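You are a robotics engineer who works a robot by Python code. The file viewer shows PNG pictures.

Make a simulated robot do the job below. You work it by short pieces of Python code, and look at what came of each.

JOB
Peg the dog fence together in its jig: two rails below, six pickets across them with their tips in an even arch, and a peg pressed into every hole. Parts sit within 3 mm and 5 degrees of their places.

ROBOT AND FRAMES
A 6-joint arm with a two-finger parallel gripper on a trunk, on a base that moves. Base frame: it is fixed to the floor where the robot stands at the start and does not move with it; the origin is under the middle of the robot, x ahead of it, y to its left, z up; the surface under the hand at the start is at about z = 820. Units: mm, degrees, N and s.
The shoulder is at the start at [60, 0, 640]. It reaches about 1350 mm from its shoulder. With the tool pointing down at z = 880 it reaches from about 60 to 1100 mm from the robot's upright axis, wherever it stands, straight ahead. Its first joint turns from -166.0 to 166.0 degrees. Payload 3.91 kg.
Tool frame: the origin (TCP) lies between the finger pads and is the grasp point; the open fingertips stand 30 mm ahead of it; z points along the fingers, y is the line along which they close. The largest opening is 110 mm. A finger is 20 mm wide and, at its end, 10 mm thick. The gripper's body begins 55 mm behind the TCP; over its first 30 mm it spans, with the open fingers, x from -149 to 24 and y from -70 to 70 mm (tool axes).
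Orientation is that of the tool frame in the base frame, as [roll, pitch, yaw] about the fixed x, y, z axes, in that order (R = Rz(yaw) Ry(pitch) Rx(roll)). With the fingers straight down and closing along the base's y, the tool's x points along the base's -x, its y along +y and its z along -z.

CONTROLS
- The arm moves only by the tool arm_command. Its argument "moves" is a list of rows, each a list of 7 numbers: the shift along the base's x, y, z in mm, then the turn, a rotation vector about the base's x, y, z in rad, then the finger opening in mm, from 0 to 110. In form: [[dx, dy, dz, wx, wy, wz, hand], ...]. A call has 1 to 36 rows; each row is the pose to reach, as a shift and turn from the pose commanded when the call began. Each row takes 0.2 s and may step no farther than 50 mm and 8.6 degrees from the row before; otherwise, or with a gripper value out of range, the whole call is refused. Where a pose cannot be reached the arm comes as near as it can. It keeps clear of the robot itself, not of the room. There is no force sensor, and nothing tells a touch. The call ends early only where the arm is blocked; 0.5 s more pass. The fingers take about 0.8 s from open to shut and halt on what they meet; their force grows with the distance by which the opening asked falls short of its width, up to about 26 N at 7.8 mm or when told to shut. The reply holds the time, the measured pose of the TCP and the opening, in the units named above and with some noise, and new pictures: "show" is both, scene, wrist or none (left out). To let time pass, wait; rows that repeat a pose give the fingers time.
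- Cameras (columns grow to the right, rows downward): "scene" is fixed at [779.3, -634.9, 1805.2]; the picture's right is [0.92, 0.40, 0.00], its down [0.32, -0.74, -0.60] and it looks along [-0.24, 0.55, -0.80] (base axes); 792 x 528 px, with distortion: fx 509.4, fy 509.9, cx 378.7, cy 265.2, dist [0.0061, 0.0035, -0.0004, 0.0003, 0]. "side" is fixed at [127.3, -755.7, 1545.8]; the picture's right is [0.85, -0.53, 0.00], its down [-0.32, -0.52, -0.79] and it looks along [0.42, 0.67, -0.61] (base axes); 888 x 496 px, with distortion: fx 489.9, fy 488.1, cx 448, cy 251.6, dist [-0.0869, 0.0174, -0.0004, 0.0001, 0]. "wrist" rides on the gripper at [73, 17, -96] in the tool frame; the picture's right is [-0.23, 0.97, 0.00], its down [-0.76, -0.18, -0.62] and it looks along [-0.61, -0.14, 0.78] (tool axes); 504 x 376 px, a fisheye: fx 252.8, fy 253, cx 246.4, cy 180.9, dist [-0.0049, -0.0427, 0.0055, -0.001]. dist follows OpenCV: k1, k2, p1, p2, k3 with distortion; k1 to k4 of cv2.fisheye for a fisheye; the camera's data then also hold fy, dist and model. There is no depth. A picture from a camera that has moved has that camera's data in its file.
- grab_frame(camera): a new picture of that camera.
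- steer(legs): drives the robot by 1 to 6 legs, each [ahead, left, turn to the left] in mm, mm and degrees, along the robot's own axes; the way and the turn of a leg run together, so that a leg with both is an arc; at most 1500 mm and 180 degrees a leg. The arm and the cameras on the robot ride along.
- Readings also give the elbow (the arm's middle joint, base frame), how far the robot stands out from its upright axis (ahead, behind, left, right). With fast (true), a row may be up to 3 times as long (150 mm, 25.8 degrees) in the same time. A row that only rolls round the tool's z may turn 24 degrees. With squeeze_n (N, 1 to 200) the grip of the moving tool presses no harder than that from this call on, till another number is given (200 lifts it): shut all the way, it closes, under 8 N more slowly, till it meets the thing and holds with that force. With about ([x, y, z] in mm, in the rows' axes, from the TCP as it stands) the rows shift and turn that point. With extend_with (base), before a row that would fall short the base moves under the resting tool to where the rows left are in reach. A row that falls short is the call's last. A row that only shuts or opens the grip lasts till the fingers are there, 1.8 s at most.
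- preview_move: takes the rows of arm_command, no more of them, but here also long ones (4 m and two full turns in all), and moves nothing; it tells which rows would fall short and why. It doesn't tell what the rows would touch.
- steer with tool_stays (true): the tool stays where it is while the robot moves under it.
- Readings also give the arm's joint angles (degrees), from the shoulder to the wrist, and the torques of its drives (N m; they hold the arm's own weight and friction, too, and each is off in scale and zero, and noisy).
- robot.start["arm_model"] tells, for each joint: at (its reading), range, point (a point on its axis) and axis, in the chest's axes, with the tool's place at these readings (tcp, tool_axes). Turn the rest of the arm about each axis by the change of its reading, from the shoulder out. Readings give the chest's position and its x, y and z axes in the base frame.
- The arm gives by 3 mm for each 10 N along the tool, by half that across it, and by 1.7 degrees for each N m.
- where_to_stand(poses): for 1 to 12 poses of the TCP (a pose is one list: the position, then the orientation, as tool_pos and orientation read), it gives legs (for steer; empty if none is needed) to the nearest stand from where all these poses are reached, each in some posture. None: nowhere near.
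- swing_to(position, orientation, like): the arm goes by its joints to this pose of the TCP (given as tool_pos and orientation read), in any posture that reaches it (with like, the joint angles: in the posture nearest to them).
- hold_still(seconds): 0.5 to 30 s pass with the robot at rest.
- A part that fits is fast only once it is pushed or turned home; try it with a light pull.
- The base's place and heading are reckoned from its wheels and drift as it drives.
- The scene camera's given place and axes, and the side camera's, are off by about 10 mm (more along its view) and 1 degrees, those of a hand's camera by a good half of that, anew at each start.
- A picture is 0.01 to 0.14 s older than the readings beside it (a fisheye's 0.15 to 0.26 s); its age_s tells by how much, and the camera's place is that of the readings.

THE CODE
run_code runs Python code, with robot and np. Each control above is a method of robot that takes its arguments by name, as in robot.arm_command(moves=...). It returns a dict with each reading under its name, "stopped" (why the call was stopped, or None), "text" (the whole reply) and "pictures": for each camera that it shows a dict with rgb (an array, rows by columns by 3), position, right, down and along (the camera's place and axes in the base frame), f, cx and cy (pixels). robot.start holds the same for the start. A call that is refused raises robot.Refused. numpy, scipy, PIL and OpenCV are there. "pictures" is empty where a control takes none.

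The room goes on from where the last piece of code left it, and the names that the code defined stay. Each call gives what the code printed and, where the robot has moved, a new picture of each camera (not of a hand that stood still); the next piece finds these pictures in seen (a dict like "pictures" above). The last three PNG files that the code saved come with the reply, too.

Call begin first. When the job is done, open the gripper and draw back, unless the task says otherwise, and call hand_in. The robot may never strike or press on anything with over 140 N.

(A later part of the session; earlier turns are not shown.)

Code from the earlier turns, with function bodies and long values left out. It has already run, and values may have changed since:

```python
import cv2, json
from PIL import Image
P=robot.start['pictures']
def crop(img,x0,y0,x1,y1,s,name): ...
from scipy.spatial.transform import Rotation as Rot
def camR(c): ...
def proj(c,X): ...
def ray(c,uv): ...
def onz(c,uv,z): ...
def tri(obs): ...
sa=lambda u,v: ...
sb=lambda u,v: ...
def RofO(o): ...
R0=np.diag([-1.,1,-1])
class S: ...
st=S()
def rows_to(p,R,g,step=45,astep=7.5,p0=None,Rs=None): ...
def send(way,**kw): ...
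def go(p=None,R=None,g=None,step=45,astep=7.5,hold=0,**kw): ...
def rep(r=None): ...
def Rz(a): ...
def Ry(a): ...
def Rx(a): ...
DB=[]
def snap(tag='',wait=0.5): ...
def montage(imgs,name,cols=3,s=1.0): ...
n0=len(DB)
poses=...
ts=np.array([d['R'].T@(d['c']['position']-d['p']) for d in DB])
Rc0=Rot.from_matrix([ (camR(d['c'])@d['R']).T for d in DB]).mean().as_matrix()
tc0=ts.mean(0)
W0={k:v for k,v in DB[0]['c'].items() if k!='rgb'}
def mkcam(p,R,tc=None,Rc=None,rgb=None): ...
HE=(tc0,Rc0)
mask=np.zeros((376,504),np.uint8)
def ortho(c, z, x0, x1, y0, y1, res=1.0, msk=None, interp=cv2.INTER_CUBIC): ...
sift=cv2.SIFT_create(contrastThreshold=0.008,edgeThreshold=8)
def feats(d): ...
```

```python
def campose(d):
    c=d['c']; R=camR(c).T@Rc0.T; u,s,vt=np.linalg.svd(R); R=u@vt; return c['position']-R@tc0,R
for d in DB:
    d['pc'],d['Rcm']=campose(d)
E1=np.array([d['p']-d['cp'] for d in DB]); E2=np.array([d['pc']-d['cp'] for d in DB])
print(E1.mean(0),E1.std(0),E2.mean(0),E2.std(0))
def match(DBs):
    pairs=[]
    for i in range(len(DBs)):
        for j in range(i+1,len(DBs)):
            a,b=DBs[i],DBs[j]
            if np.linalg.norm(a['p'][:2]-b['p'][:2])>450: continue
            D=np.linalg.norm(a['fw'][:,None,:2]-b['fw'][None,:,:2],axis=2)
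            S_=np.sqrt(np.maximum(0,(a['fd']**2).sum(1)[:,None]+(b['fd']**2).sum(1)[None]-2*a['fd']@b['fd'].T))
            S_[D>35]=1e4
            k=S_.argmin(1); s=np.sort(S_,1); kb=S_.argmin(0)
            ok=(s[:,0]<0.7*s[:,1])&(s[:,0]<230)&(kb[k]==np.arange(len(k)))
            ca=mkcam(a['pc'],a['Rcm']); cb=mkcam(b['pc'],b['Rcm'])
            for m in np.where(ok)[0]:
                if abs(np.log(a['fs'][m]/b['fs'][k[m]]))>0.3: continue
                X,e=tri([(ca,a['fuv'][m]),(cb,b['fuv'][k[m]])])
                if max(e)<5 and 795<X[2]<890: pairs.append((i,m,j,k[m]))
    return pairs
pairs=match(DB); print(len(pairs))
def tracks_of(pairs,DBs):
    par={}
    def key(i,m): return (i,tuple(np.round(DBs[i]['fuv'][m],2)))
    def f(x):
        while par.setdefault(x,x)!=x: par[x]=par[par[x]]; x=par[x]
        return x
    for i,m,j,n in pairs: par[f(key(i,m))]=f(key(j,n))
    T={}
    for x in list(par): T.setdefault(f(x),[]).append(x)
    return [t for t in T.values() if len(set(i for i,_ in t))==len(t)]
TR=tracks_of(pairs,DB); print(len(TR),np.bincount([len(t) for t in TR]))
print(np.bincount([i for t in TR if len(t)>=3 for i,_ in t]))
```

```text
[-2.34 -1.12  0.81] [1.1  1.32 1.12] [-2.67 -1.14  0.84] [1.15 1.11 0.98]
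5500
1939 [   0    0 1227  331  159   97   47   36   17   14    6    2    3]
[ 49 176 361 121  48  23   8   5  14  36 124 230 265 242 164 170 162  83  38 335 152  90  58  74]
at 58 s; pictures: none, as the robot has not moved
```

```python
from scipy.sparse import lil_matrix
def projq(q,c=W0):
    d=c['dist']; r=np.hypot(q[:,0],q[:,1]); th=np.arctan2(r,q[:,2]); td=th*(1+d[0]*th**2+d[1]*th**4+d[2]*th**6+d[3]*th**8)
    return np.c_[c['f']*q[:,0]/r*td+c['cx'],c['fy']*q[:,1]/r*td+c['cy']]
def BA(DBs,TRs,sp=0.8,sa=0.15,spx=0.35,minlen=3,verbose=0):
    T=[t for t in TRs if len(t)>=minlen]
    n=len(DBs); Pp=np.array([(d['p']+d['pc'])/2 for d in DBs]); PR=Rot.from_matrix([Rot.from_matrix([d['R'],d['Rcm']]).mean().as_matrix() for d in DBs])
    cams=[mkcam(Pp[i],PR[i].as_matrix()) for i in range(n)]
    X0=np.array([tri([(cams[i],uv) for i,uv in t])[0] for t in T])
    ci=np.array([i for t in T for i,_ in t]); pi=np.array([k for k,t in enumerate(T) for _ in t]); uv=np.array([u for t in T for _,u in t])
    def unpack(x):
        tc=tc0+x[:3]; Rc=Rot.from_rotvec(np.radians(x[3:6])).as_matrix()@Rc0
        dp=x[6:6+6*n].reshape(n,6); p=Pp+dp[:,:3]; R=(Rot.from_rotvec(np.radians(dp[:,3:]))*PR).as_matrix()
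        return tc,Rc,dp,p,R,x[6+6*n:].reshape(-1,3)
    def rp(x):
        tc,Rc,dp,p,R,X=unpack(x)
        q=(np.einsum('nji,nj->ni',R[ci],X[pi]-p[ci])-tc)@Rc
        return projq(q)-uv
    def res(x):
        e=rp(x)/spx; nn=np.linalg.norm(e,axis=1,keepdims=True); e=e*np.sqrt(4*np.log1p(nn**2/4))/np.maximum(nn,1e-9)
        dp=x[6:6+6*n].reshape(n,6)
        return np.r_[e.ravel(),(dp/np.array([sp]*3+[sa]*3)).ravel(),x[:3]/6,x[3:6]/0.7]
    x=np.r_[np.zeros(6+6*n),X0.ravel()]
    x[:3]=HE[0]-tc0; x[3:6]=np.degrees(Rot.from_matrix(HE[1]@Rc0.T).as_rotvec())
    # LM with IRLS and numeric sparse jacobian
    from scipy.sparse import csr_matrix,vstack,diags,eye
    from scipy.sparse.linalg import spsolve
    m=len(ci); N=len(x)
    for it in range(25):
        e=rp(x); nn=np.linalg.norm(e,axis=1)/spx; sc=max(2,20*0.6**it); w=np.repeat(1/np.sqrt(1+(nn/sc)**2),2)/spx
        rows=[];cols=[];vals=[]; h=1e-4
        for k in range(6):
            y=x.copy(); y[k]+=h; rows.append(np.arange(2*m)); cols.append(np.full(2*m,k)); vals.append((rp(y)-e).ravel()/h)
            y=x.copy(); y[6+k:6+6*n:6]+=h; rows.append(np.arange(2*m)); cols.append(np.repeat(6+6*ci+k,2)); vals.append((rp(y)-e).ravel()/h)
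        for k in range(3):
            y=x.copy(); y[6+6*n+k::3]+=h; rows.append(np.arange(2*m)); cols.append(np.repeat(6+6*n+3*pi+k,2)); vals.append((rp(y)-e).ravel()/h)
        J=diags(w)@csr_matrix((np.concatenate(vals),(np.concatenate(rows),np.concatenate(cols))),shape=(2*m,N))
        pw=np.r_[[1/6]*3,[1/.7]*3,np.tile([1/sp]*3+[1/sa]*3,n),np.zeros(N-6-6*n)]**2
        H=(J.T@J+diags(pw+1e-4)).tocsc(); dx=-spsolve(H,J.T@(w*e.ravel())+pw*x); x=x+dx
    cov=np.array([spsolve(H,np.eye(N,1,-k).ravel())[k] for k in range(6)])
    e=np.linalg.norm(rp(x),axis=1); print('median px',np.median(e),'he',x[:6],'sd',np.sqrt(cov))
    return unpack(x),(ci,pi,uv,e)
(tc,Rc,dp,pp,RR,XX),ob=BA(DB,TR)
print(tc)
for i,d in enumerate(DB):
    print(i,'true-cmd',pp[i]-d['cp'],np.degrees(Rot.from_matrix(RR[i]@d['cR'].T).as_rotvec()),'true-read',pp[i]-d['p'],'true-cam',pp[i]-d['pc'])
for nm in ['cp','p','pc']: print(nm,np.std([pp[i]-d[nm] for i,d in enumerate(DB)],0))
h,b=np.histogram(XX[:,2],np.arange(800,890,2)); print(list(zip(b,h)))
```

```text
median px 0.32358188209402106 he [-7.33  0.78 -4.22 -0.49 -0.2   0.39] sd [0.36 0.33 1.21 0.05 0.06 0.06]
[  66.11   17.19 -100.38]
0 true-cmd [-4.07 -1.43  0.69] [-0.08  0.24  0.08] true-read [-1.07  0.17  0.89] true-cam [-0.06 -0.02  0.97]
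1 true-cmd [-4.56 -1.27  0.87] [0.11 0.01 0.05] true-read [ 0.44  0.23 -0.13] true-cam [-0.09 -0.06  0.65]
2 true-cmd [-2.67  0.59 -0.91] [0.18 0.11 0.01] true-read [ 0.13  0.39 -0.11] true-cam [-0.05 -0.35 -0.09]
3 true-cmd [-2.39 -4.22  0.46] [ 0.31  0.1  -0.03] true-read [-1.19  0.18  0.06] true-cam [-0.37 -0.18  0.08]
4 true-cmd [-1.42  0.06  0.98] [ 0.3   0.11 -0.01] true-read [ 0.28 -0.14  0.08] true-cam [-1.    0.35  0.15]
5 true-cmd [-2.86 -1.01  3.41] [ 0.18  0.07 -0.08] true-read [ 0.04 -0.41  0.91] true-cam [-0.18  0.26 -0.18]
6 true-cmd [-0.28 -3.26 -0.74] [0.25 0.13 0.04] true-read [-0.38  0.34  0.16] true-cam [ 0.24 -0.45 -0.8 ]
7 true-cmd [-1.44  0.55  2.19] [ 0.14  0.11 -0.02] true-read [ 0.16 -0.35  0.49] true-cam [0.06 0.16 0.08]
8 true-cmd [-0.31 -1.73 -0.48] [ 0.23  0.09 -0.08] true-read [0.39 0.47 0.82] true-cam [ 0.5  -0.13 -0.86]
9 true-cmd [-2.59 -0.28  0.31] [0.27 0.13 0.05] true-read [-0.29 -0.28  0.11] true-cam [0.37 0.37 0.3 ]
10 true-cmd [-4.75  1.1   1.83] [0.32 0.06 0.01] true-read [-1.15  0.1   0.13] true-cam [-0.28  0.89  0.82]
11 true-cmd [-3.22 -2.13  0.86] [ 0.23  0.09 -0.02] true-read [ 0.08 -0.13 -0.24] true-cam [-0.13 -0.5  -0.82]
12 true-cmd [-2.   -0.23  2.86] [0.21 0.13 0.01] true-read [-0.1  -0.43 -0.94] true-cam [0.75 0.07 0.62]
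13 true-cmd [-1.87 -1.3   1.58] [ 0.24  0.06 -0.03] true-read [ 0.23  0.3  -0.12] true-cam [ 0.94 -0.48 -0.06]
14 true-cmd [-3.14 -1.12  0.63] [ 0.27 -0.01  0.08] true-read [ 0.26 -0.22  0.03] true-cam [-0.56  0.05 -0.62]
15 true-cmd [-2.89 -1.56  0.46] [ 0.24 -0.07  0.17] true-read [-0.49  0.64  0.36] true-cam [0.8  0.35 0.47]
16 true-cmd [-2.93 -0.9   0.94] [0.21 0.01 0.09] true-read [-1.03  0.9  -0.36] true-cam [ 0.31  0.3  -0.03]
17 true-cmd [-3.1  -0.96 -0.24] [ 0.14  0.38 -0.34] true-read [ 0.6   0.74 -0.24] true-cam [ 1.39 -0.36 -0.12]
18 true-cmd [-3.05 -1.66  0.69] [ 0.28  0.37 -0.19] true-read [ 0.25  0.54 -1.11] true-cam [ 0.06 -0.66 -0.04]
19 true-cmd [-1.44 -0.44  1.06] [ 0.22  0.05 -0.12] true-read [-0.64 -0.44  0.06] true-cam [-0.1   0.46  0.76]
20 true-cmd [-2.16 -0.87 -0.23] [ 0.33 -0.22 -0.04] true-read [ 0.14  0.33 -0.13] true-cam [-0.28 -0.06 -1.14]
21 true-cmd [-2.12 -1.7   1.1 ] [-0.01  0.11  0.24] true-read [-0.52 -1.4  -0.3 ] true-cam [ 0.1   0.34 -0.89]
22 true-cmd [-2.27 -2.96  0.32] [-0.1   0.23  0.17] true-read [-0.17 -1.16 -1.08] true-cam [0.89 0.29 0.32]
23 true-cmd [-2.64 -0.4   1.08] [ 0.41 -0.04  0.07] true-read [ 0.06 -0.6   0.98] true-cam [ 0.65 -0.42  0.08]
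cp [1.08 1.2  1.02]
p [0.52 0.55 0.55]
pc [0.53 0.38 0.58]
[(np.int64(800), np.int64(1)), (np.int64(802), np.int64(1)), (np.int64(804), np.int64(0)), (np.int64(806), np.int64(0)), (np.int64(808), np.int64(2)), (np.int64(810), np.int64(2)), (np.int64(812), np.int64(3)), (np.int64(814), np.int64(5)), (np.int64(816), np.int64(7)), (np.int64(818), np.int64(52)), (np.int64(820), np.int64(205)), (np.int64(822), np.int64(71)), (np.int64(824), np.int64(19)), (np.int64(826), np.int64(10)), (np.int64(828), np.int64(8)), (np.int64(830), np.int64(8)), (np.int64(832), np.int64(27)), (np.int64(834), np.int64(6)), (np.int64(836), np.int64(5)), (np.int64(838), np.int64(10)), (np.int64(840), np.int64(18)), (np.int64(842), np.int64(32)), (np.int64(844), np.int64(56)), (np.int64(846), np.int64(24)), (np.int64(848), np.int64(26)), (np.int64(850), np.int64(9)), (np.int64(852), np.int64(16)), (np.int64(854), np.int64(13)), (np.int64(856), np.int64(10)), (np.int64(858), np.int64(7)), (np.int64(860), np.int64(14)), (np.int64(862), np.int64(10)), (np.int64(864), np.int64(5)), (np.int64(866), np.int64(7)), (np.int64(868), np.int64(6)), (np.int64(870), np.int64(5)), (np.int64(872), np.int64(4)), (np.int64(874), np.int64(0)), (np.int64(876), np.int64(1)), (np.int64(878), np.int64(1)), (np.int64(880), np.int64(2)), (np.int64(882), np.int64(0)), (np.int64(884), np.int64(0)), (np.int64(886), np.int64(1))]
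at 58 s; pictures: none, as the robot has not moved
```

```python
HE=(tc,Rc)
for i,d in enumerate(DB): d['pt']=pp[i]; d['Rt']=RR[i]
# correct my record of the commanded pose
off=np.mean([d['pt']-d['cp'] for d in DB],0); print(off)
st.p=st.p+off; st.R=Rot.from_rotvec(np.radians([0.22,0.1,0])).as_matrix()@st.R
go([900,-50,1000],R0); rep()
FG=[]
for g in [110,80,50,30,14,0]:
    go(g=g,hold=2); d=snap('fg'); FG.append(d); print(g,d['gap'])
montage([d['c']['rgb'][40:260,80:440] for d in FG],'a.png',cols=2,s=2.2)
```

```text
[-2.51 -1.13  0.82]
t 60.8 pos [899.5, -46.1, 1000.1] err [-0.5  3.9  0.1] aerr [ 0.1 -0.1 -0.1] gap 110.0 q [3.2, 24.6, 0.0, 64.9, 0.1, 90.1, -3.1] tq [-2.04, -55.68, -0.24, -20.42, 0.26, -0.53, 0.23]
110 110.0
80 79.7
50 50.2
30 29.9
14 14.1
0 0.1
at 70 s; pictures: scene, wrist, side, a.png
```

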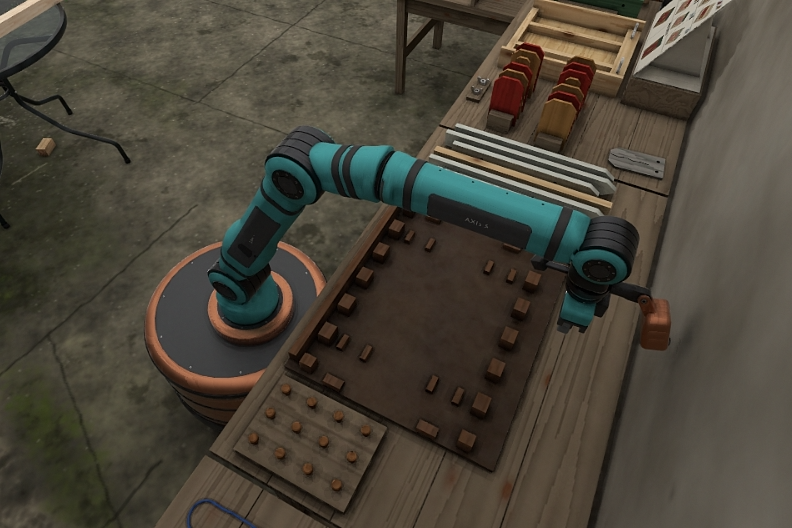

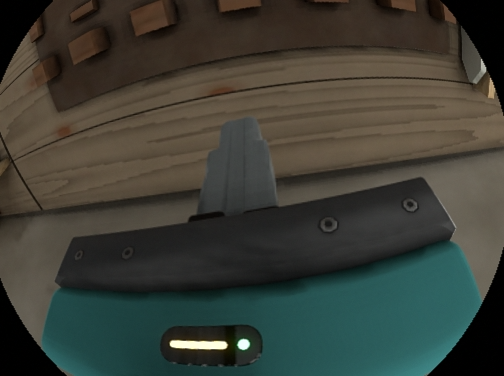

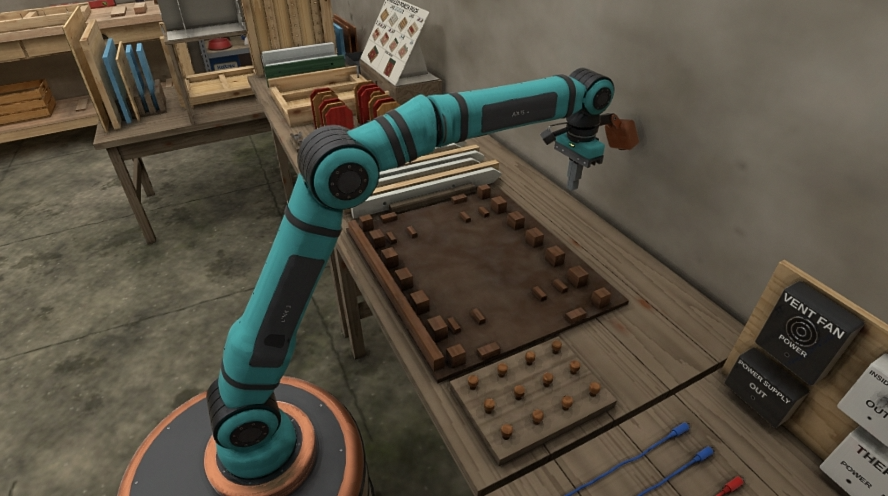

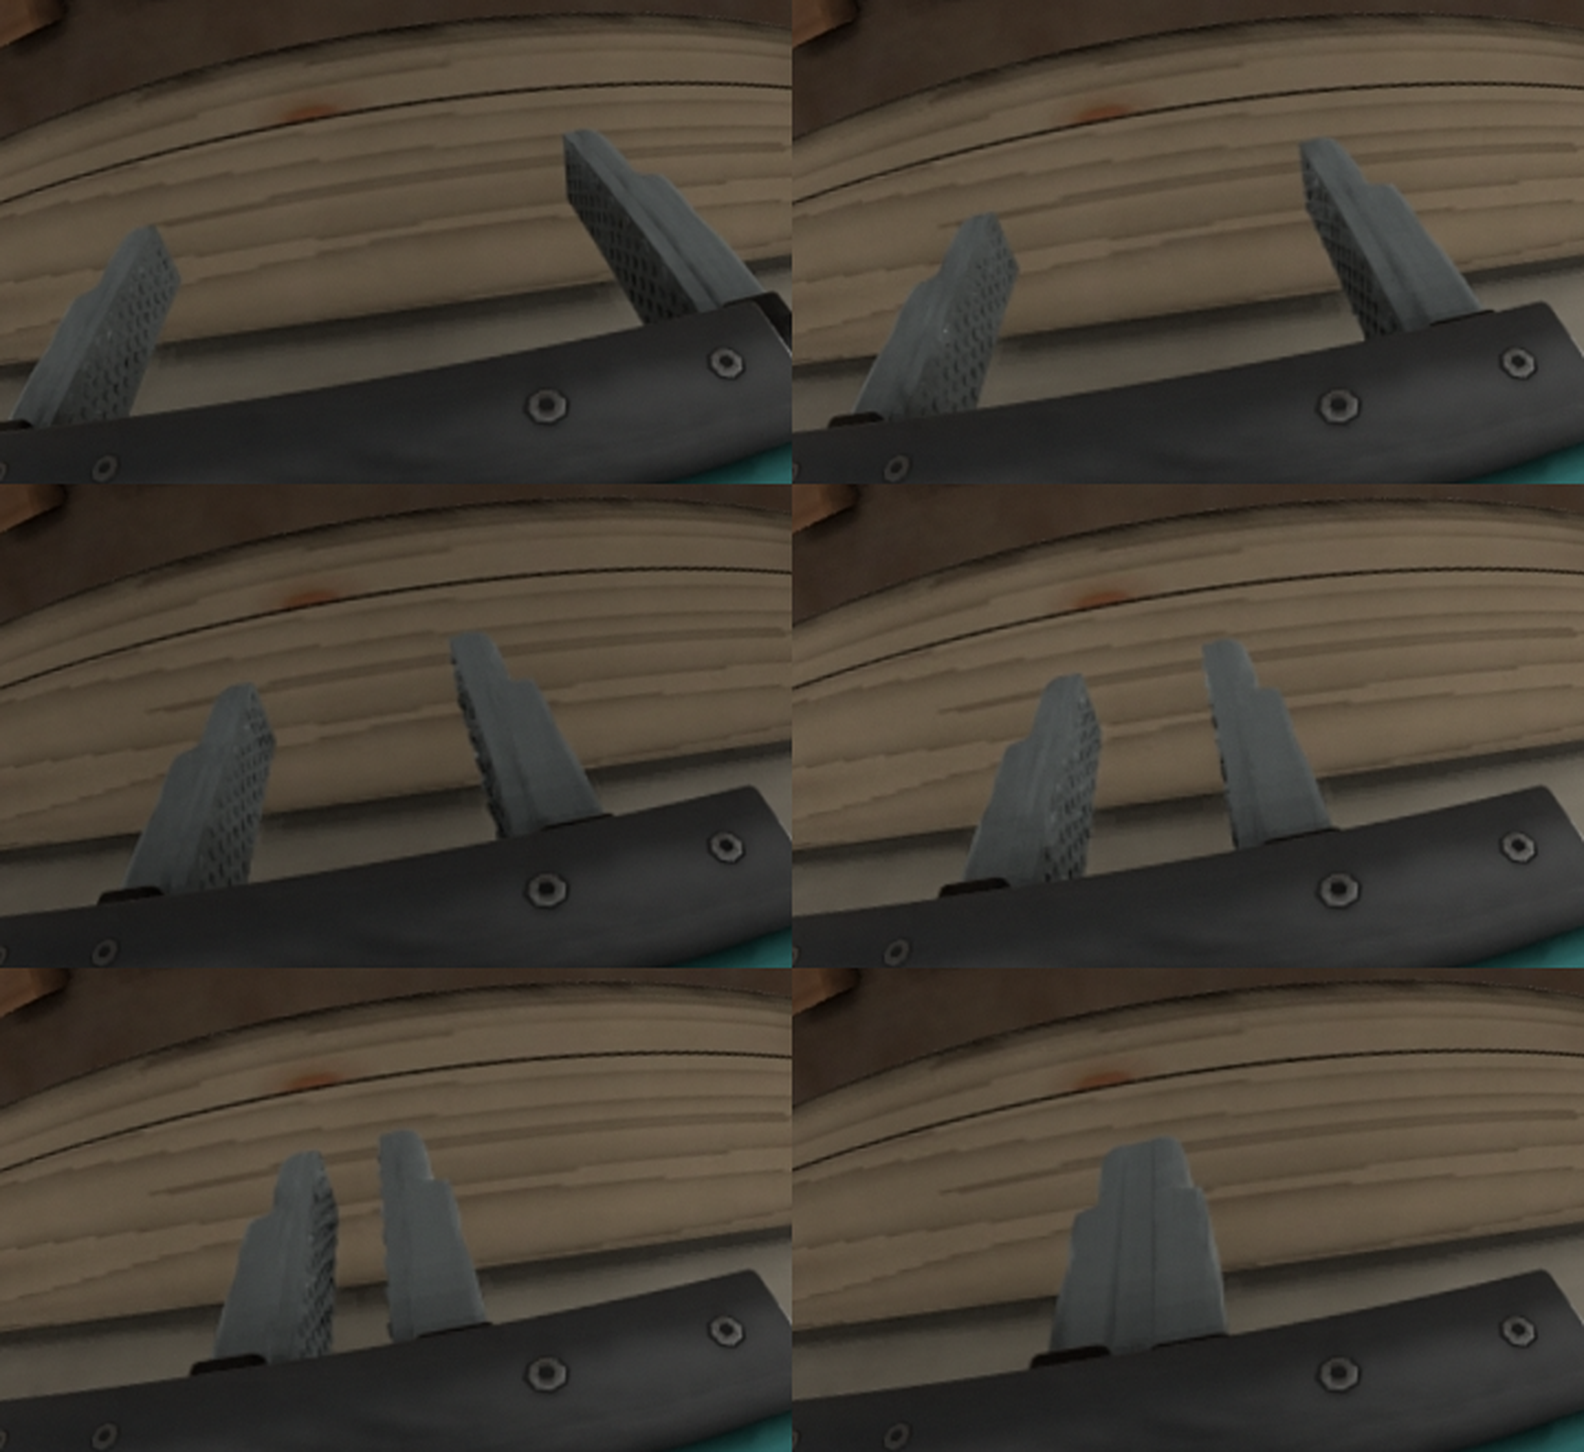

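```python
c=mkcam(FG[-1]['p'],FG[-1]['R'])
print('wall foot (wrist)',onz(c,[(60,210),(150,196),(300,175),(400,161),(490,150)],821))
print('wall foot (scene)',onz(P['scene'],[(600,500),(640,300),(670,195)],821))
print('attachment',tri([(seen['scene'],(670,343)),(seen['side'],(634,147))]))
go([780,-50,1000],g=110); rep()
def toolcam(): return mkcam(np.zeros(3),np.eye(3))
def overlay(img,c,segs,box=None,s=3,col=(0,255,0),gain=1.4):
    x0,y0,x1,y1=box or (0,0,img.shape[1],img.shape[0])
    im=cv2.resize(np.clip(img[y0:y1,x0:x1].astype(float)*gain,0,255).astype(np.uint8),None,fx=s,fy=s,interpolation=cv2.INTER_CUBIC)
    for sg in segs:
        cc=col
        if isinstance(sg,dict): cc=sg['c']; sg=sg['p']
        sg=np.array(sg,float); pts=np.concatenate([np.linspace(sg[i],sg[i+1],12 if len(sg)<12 else 2) for i in range(len(sg)-1)])
        if ((pts-c['position'])@c['along']).min()<5: continue
        uv=(proj(c,pts)-[x0,y0]+0.5)*s-0.5
        cv2.polylines(im,[np.round(uv*16).astype(np.int32)],False,cc,1,cv2.LINE_AA,4)
    return im
def fingers(g):
    sg=[]
    for s_ in (1,-1):
        y=s_*g/2; y2=y+s_*10
        sg+=[[(10,y,-40),(10,y,30),(-10,y,30),(-10,y,-40)],[(10,y,30),(10,y2,30),(10,y2,0)]]
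    return sg
ims=[overlay(d['c']['rgb'],toolcam(),fingers(d['gap']),(80,80,440,240),s=4) for d in (FG[0],FG[3],FG[5])]
Image.fromarray(np.vstack(ims)).save('a.png')
```

```text
wall foot (wrist) [[1036.75 -465.17  821.  ]
 [1047.73 -235.71  821.  ]
 [1063.05   -4.32  821.  ]
 [1074.4   159.88  821.  ]
 [1098.01  430.75  821.  ]]
wall foot (scene) [[1058.97 -286.3   821.  ]
 [1073.74  182.47  821.  ]
 [1106.5   559.09  821.  ]]
attachment (array([1062.89,  -79.59, 1046.35]), [5.896402440914561, 5.896402440914779])
t 71.4 pos [780.0, -51.8, 1002.3] err [ 0.  -1.8  2.3] aerr [-0.  -0.4 -0.1] gap 109.5 q [4.1, 11.9, 0.0, 82.9, 0.0, 84.6, -4.0] tq [-2.75, -41.82, -0.48, -20.92, 0.18, -0.5, 0.3]
at 71 s; pictures: scene, wrist, side, a.png
```

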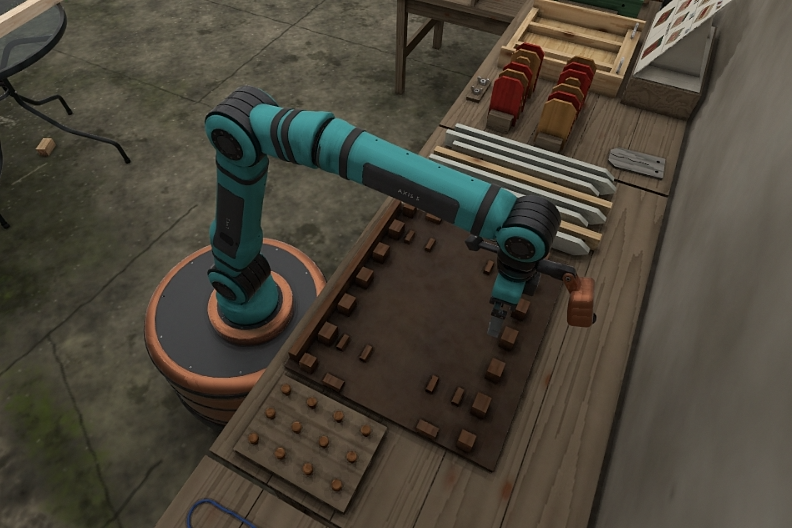

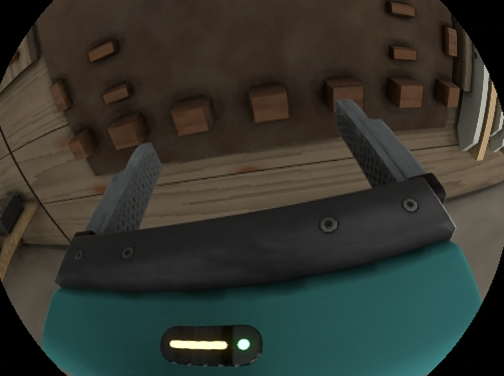

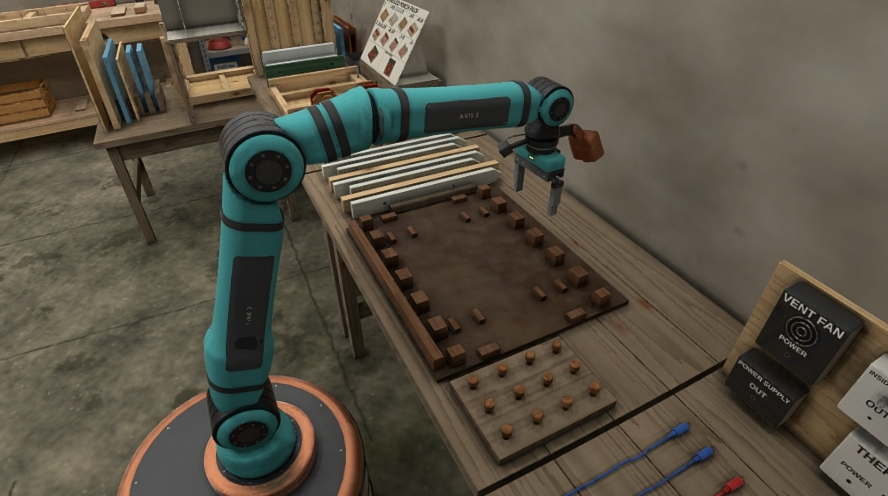

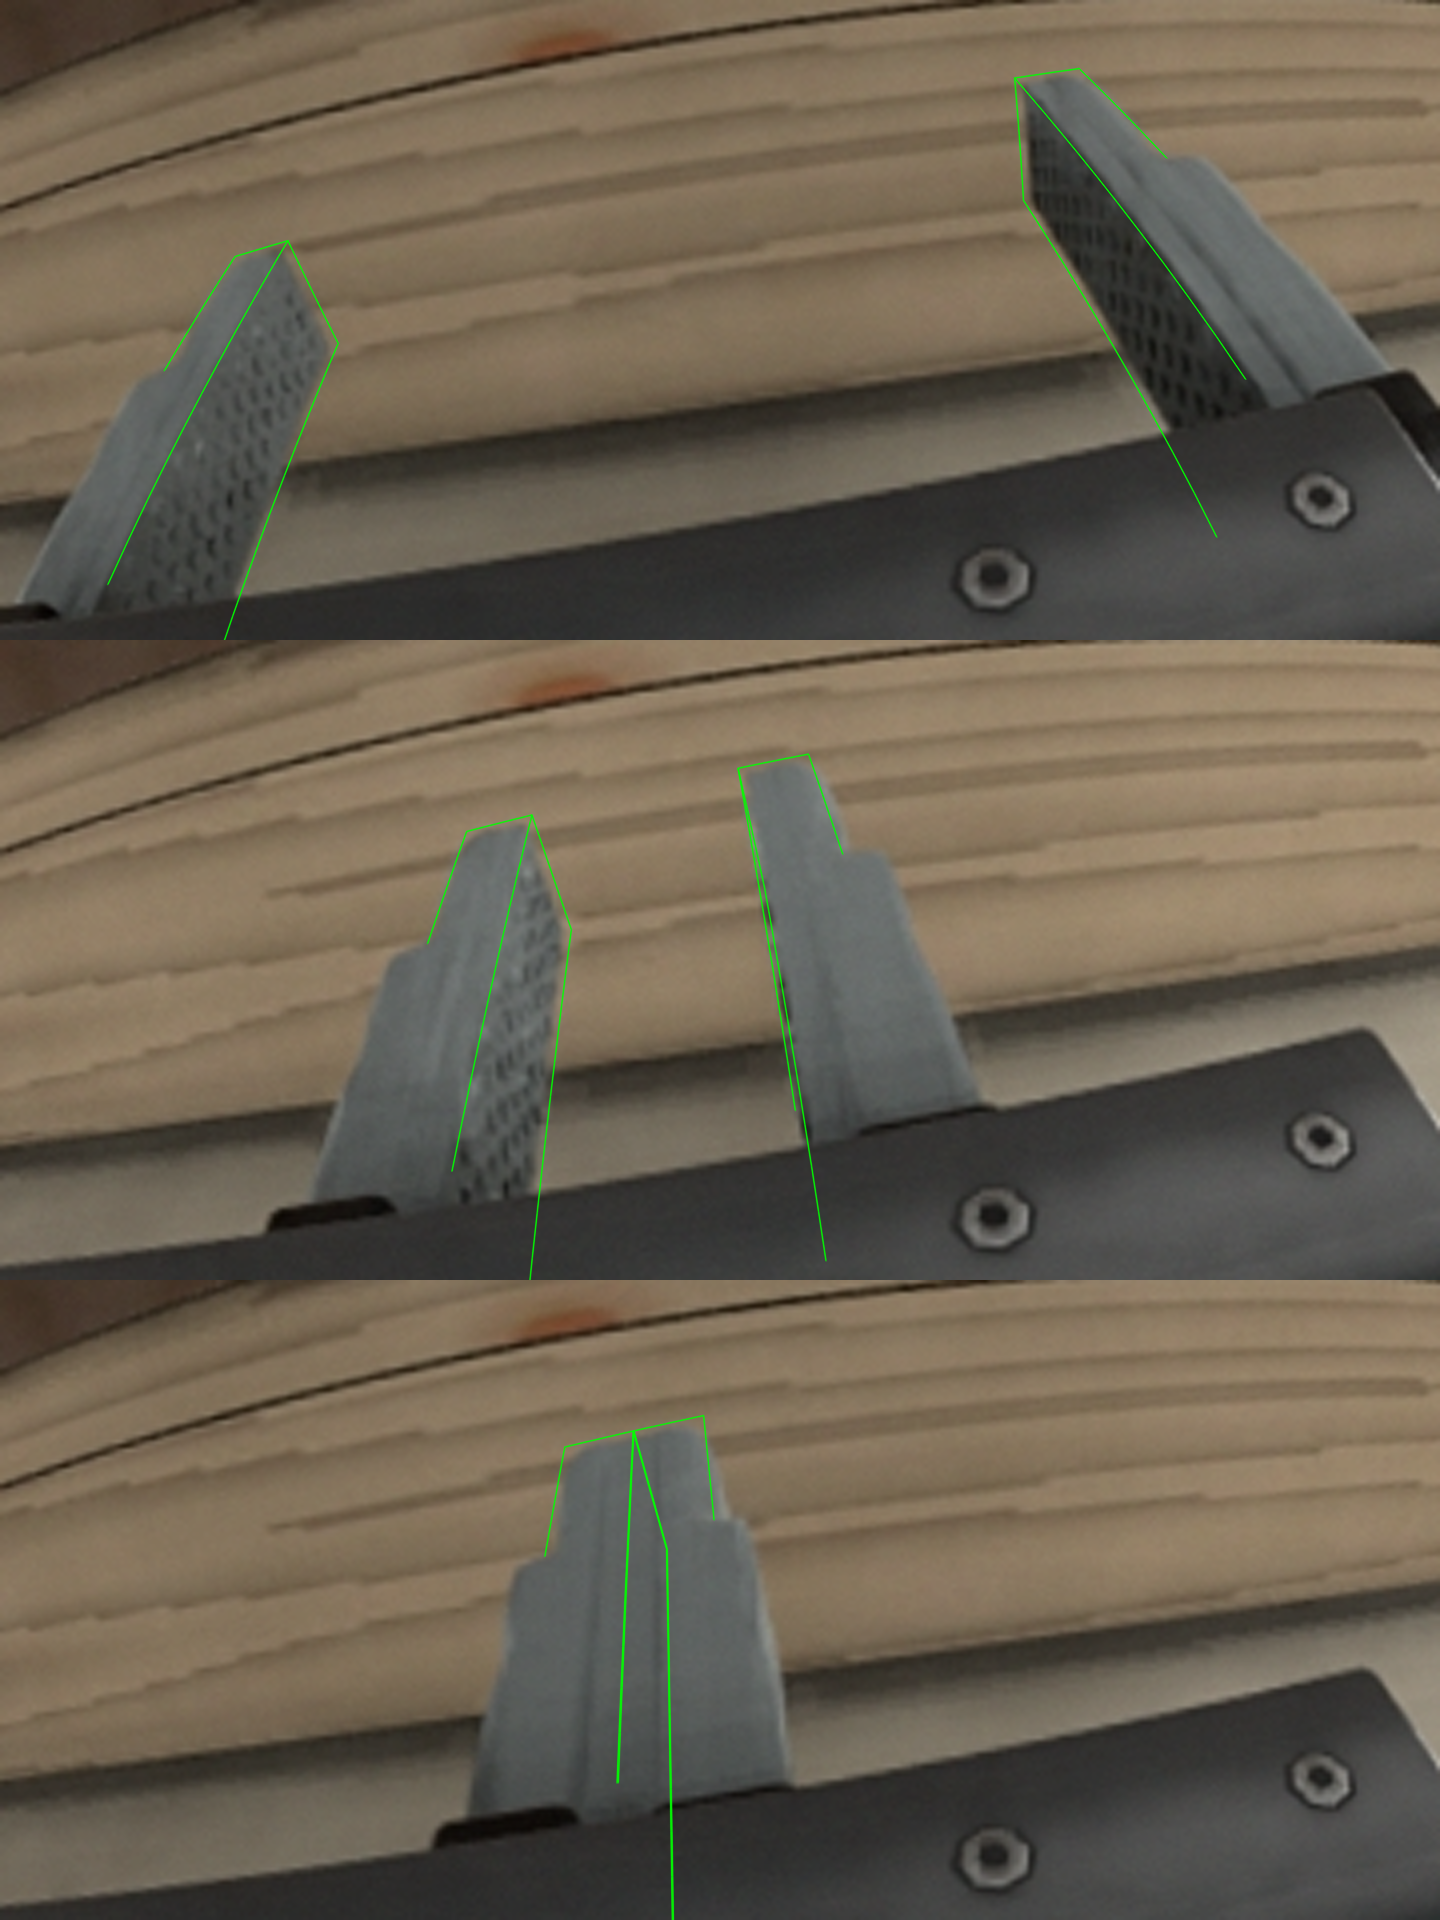

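```python
YAW=-4.0
RJ=Rz(YAW)@R0
n0=len(DB)
poses=[([800,-230,940],RJ),([810,-100,940],RJ),([820,30,940],RJ),([830,160,940],RJ),([850,300,960],RJ),([860,440,960],RJ),([700,450,960],RJ),([560,460,960],RJ),([550,320,960],RJ),([530,180,940],RJ),([520,50,940],RJ),([510,-80,940],RJ),([500,-210,940],RJ),([650,-220,960],RJ),([670,150,960],RJ),
([600,280,960],Rz(45)@RJ),([570,280,950],Rz(88)@RJ),([700,270,950],Rz(88)@RJ),([850,260,950],Rz(88)@RJ),([850,420,1000],Rz(88)@RJ),([570,440,1000],Rz(88)@RJ),([570,130,960],Rz(88)@RJ),([570,-100,960],Rz(88)@RJ),([760,-100,960],Rz(88)@RJ),([770,120,960],Rz(88)@RJ)]
for p,R in poses:
    go(p,R); d=snap('jig'); d['pc'],d['Rcm']=campose(d)
rep()
montage([d['c']['rgb'][:250] for d in DB[n0:]],'a.png',cols=4,s=0.9)
print(n0,len(DB))
```

```text
t 125.2 pos [769.0, 117.0, 961.7] err [-1.  -3.   1.7] aerr [ 0.21  0.08 -0.2 ] gap 109.5 q [-9.4, 11.9, 0.0, 87.1, 0.2, 80.8, -74.4] tq [-2.42, -41.91, -0.41, -20.72, 0.36, -0.35, 0.27]
30 55
at 125 s; pictures: scene, wrist, side, a.png
```

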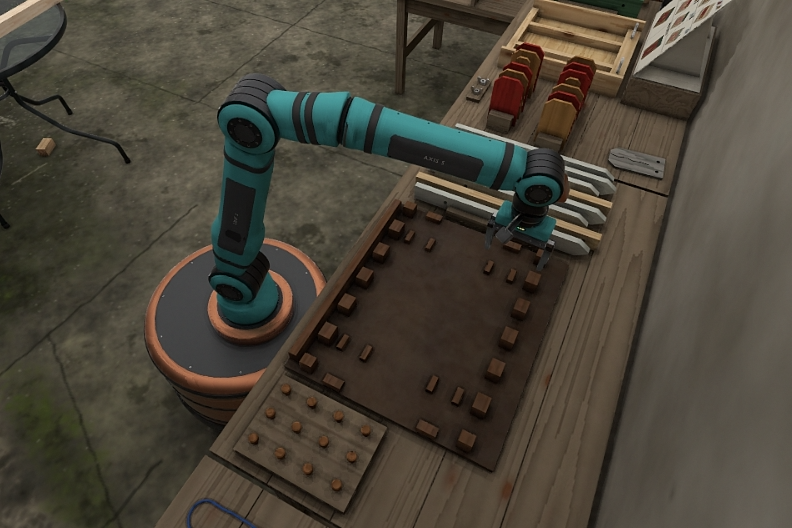

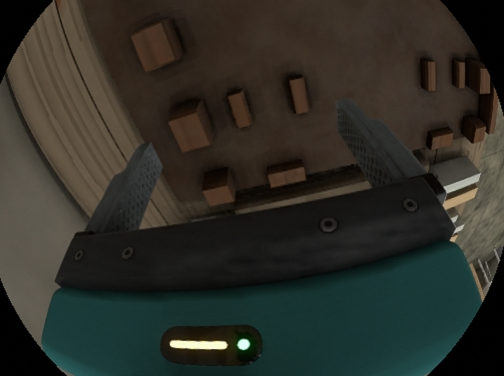

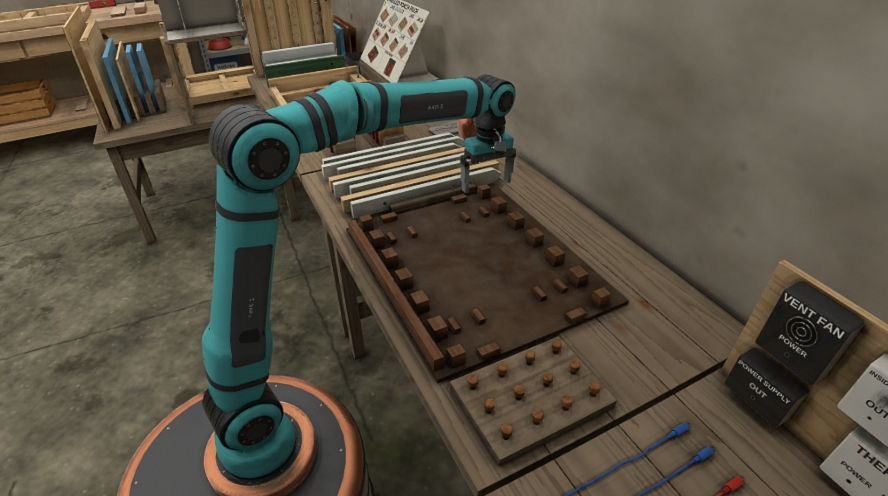

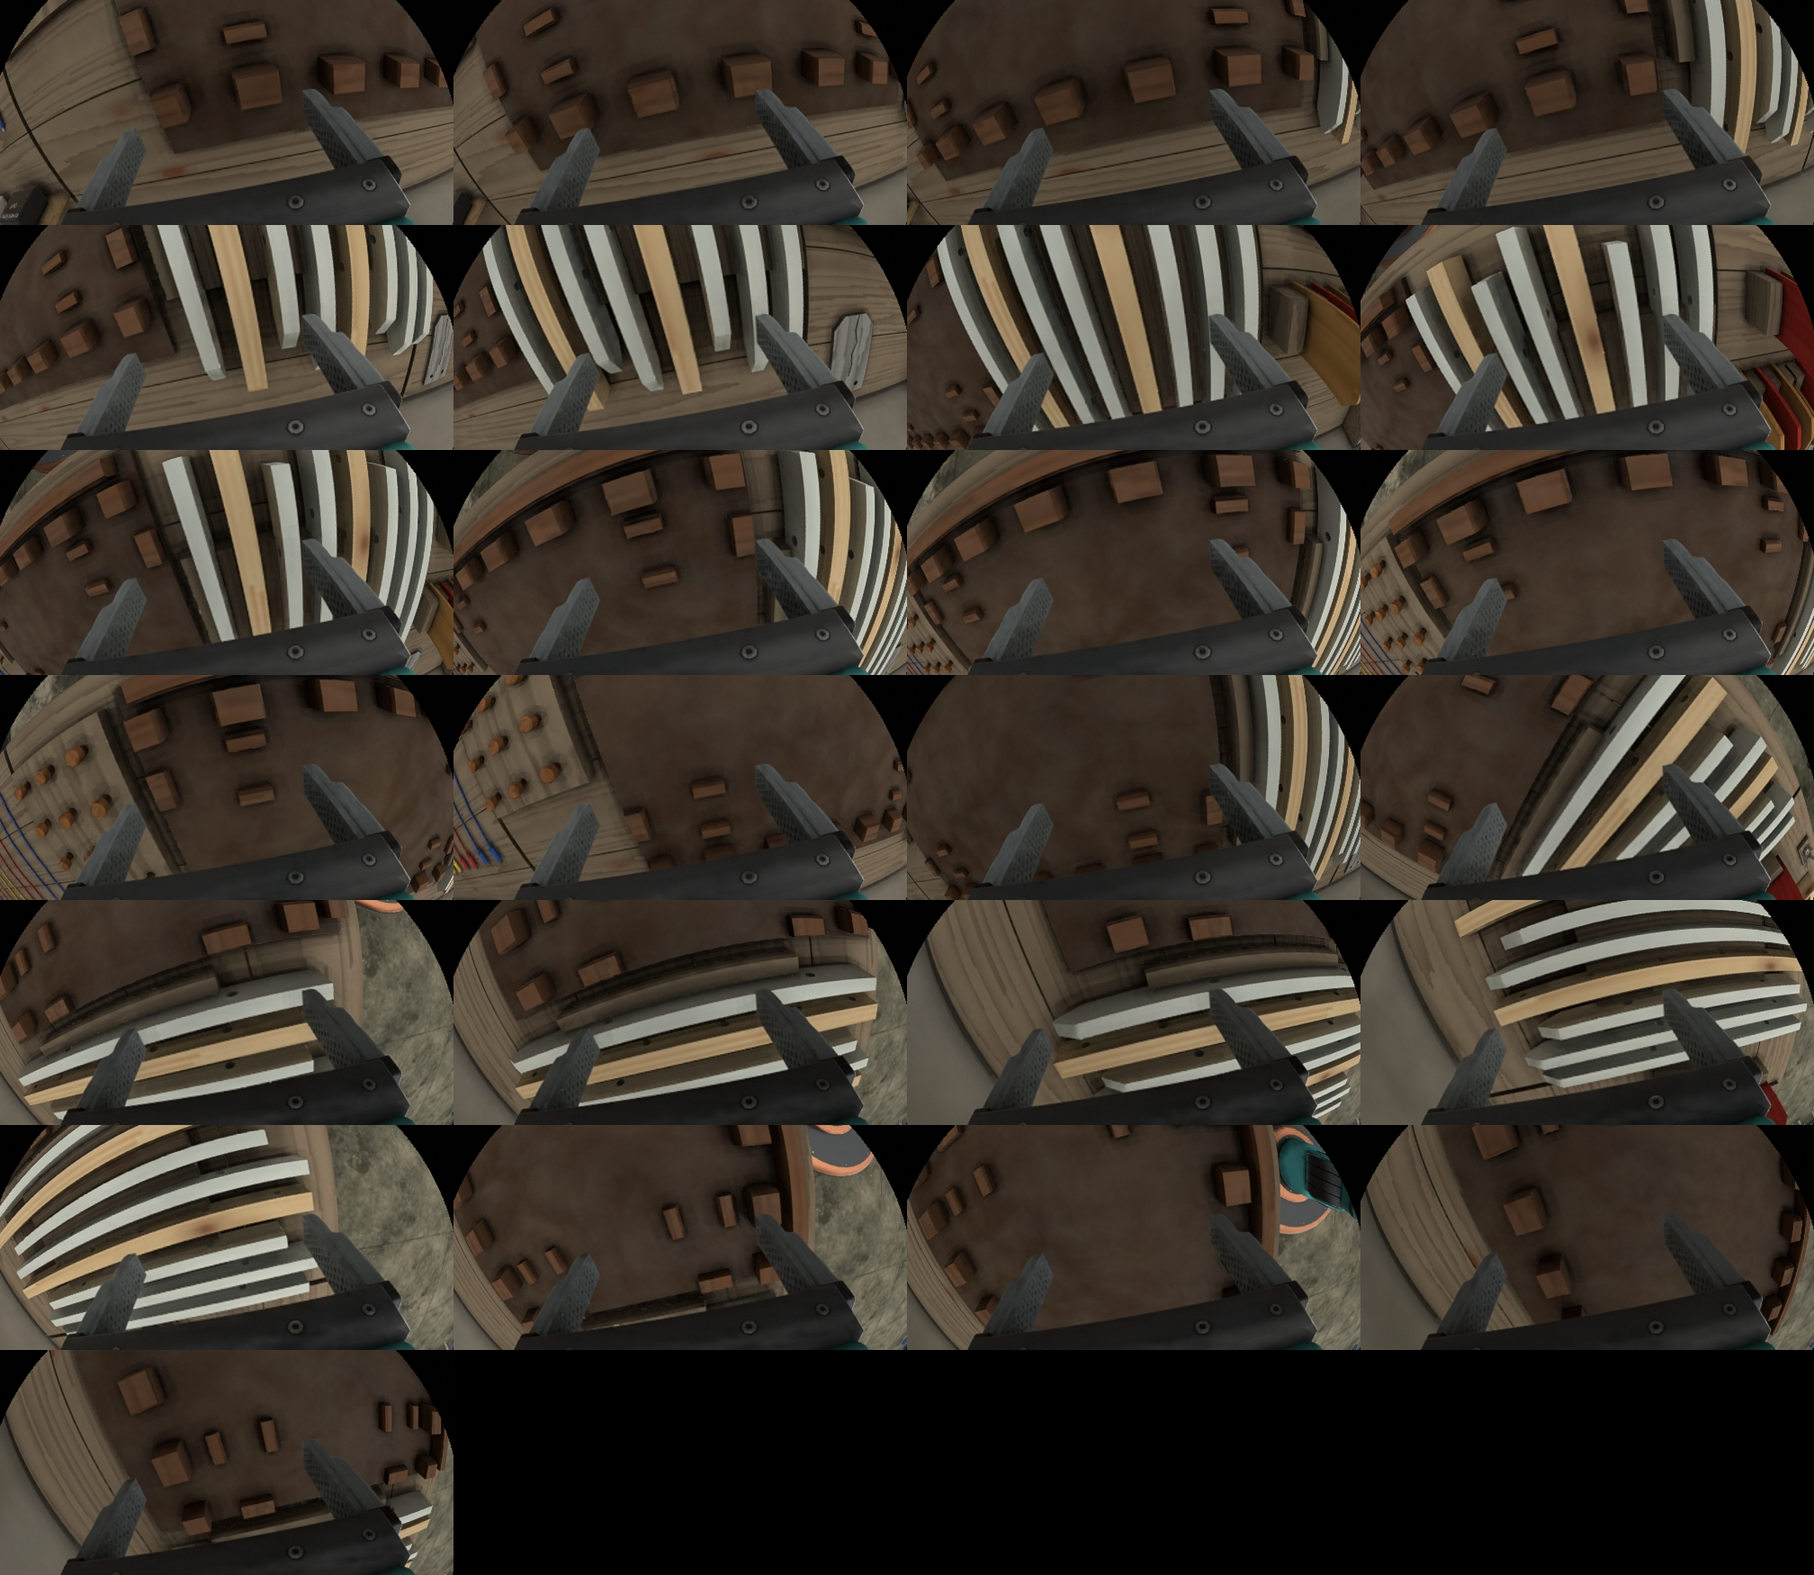

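```python
for d in DB:
    if 'pc' not in d: d['pc'],d['Rcm']=campose(d)
    if 'pt' not in d: d['pt']=(d['p']+d['pc'])/2; d['Rt']=Rot.from_matrix([d['R'],d['Rcm']]).mean().as_matrix()
def dcam(d): return mkcam(d['pt'],d['Rt'],rgb=d['c']['rgb'])
JO=np.array([640.,-30.,0]); JY=-4.0
def J2B(q): return np.array(q,float)@Rz(JY).T+JO
def B2J(p): return (np.array(p,float)-JO)@Rz(JY)
def mosaic(ds,z,u0,u1,v0,v1,res=0.5,pw=6,gain=1.8,grid=20):
    us=np.arange(u0,u1,res); vs=np.arange(v1,v0,-res); U,V=np.meshgrid(us,vs)
    X=J2B(np.c_[U.ravel(),V.ravel(),np.full(U.size,z)]); acc=np.zeros(U.shape+(3,)); ws=np.zeros(U.shape)+1e-30
    for d in ds:
        c=dcam(d) if 'pt' in d else d
        uv=proj(c,X).astype(np.float32); mx=uv[:,0].reshape(U.shape); my=uv[:,1].reshape(U.shape)
        im=cv2.remap(c['rgb'],mx,my,cv2.INTER_CUBIC).astype(float)
        m=cv2.remap(d.get('mask',mask) if 'pt' in d else np.full(c['rgb'].shape[:2],255,np.uint8),mx,my,cv2.INTER_NEAREST)>0
        dd=X-c['position']; n=np.linalg.norm(dd,axis=1); w=((-dd[:,2]/n)**pw/n**3*((dd@c['along'])>0.3*n)).reshape(U.shape)*m
        acc+=im*w[...,None]; ws+=w
    im=np.clip(acc/ws[...,None]*gain,0,255).astype(np.uint8)
    if grid:
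        for u in range(int(np.ceil(u0/grid))*grid,int(u1),grid):
            x=int(round((u-u0)/res)); cv2.line(im,(x,0),(x,8),(0,255,255),1); cv2.putText(im,str(u),(x-12,20),0,0.35,(0,255,255),1)
            for v in range(int(np.ceil(v0/grid))*grid,int(v1),grid): cv2.circle(im,(x,int(round((v1-v)/res))),1,(0,255,255),-1)
        for v in range(int(np.ceil(v0/grid))*grid,int(v1),grid):
            y=int(round((v1-v)/res)); cv2.putText(im,str(v),(2,y+4),0,0.35,(0,255,255),1)
    return im
open_ds=[d for d in DB if d['tag']!='fg']
Image.fromarray(mosaic(open_ds,857,-240,260,-290,290,0.4)).save('a.png')
Image.fromarray(mosaic(open_ds,842,-240,260,-290,290,0.4)).save('b.png')
Image.fromarray(mosaic(open_ds,873,-230,320,260,620,0.4,gain=1.2)).save('c.png')
```

```text
at 125 s; pictures: a.png, b.png, c.png
```

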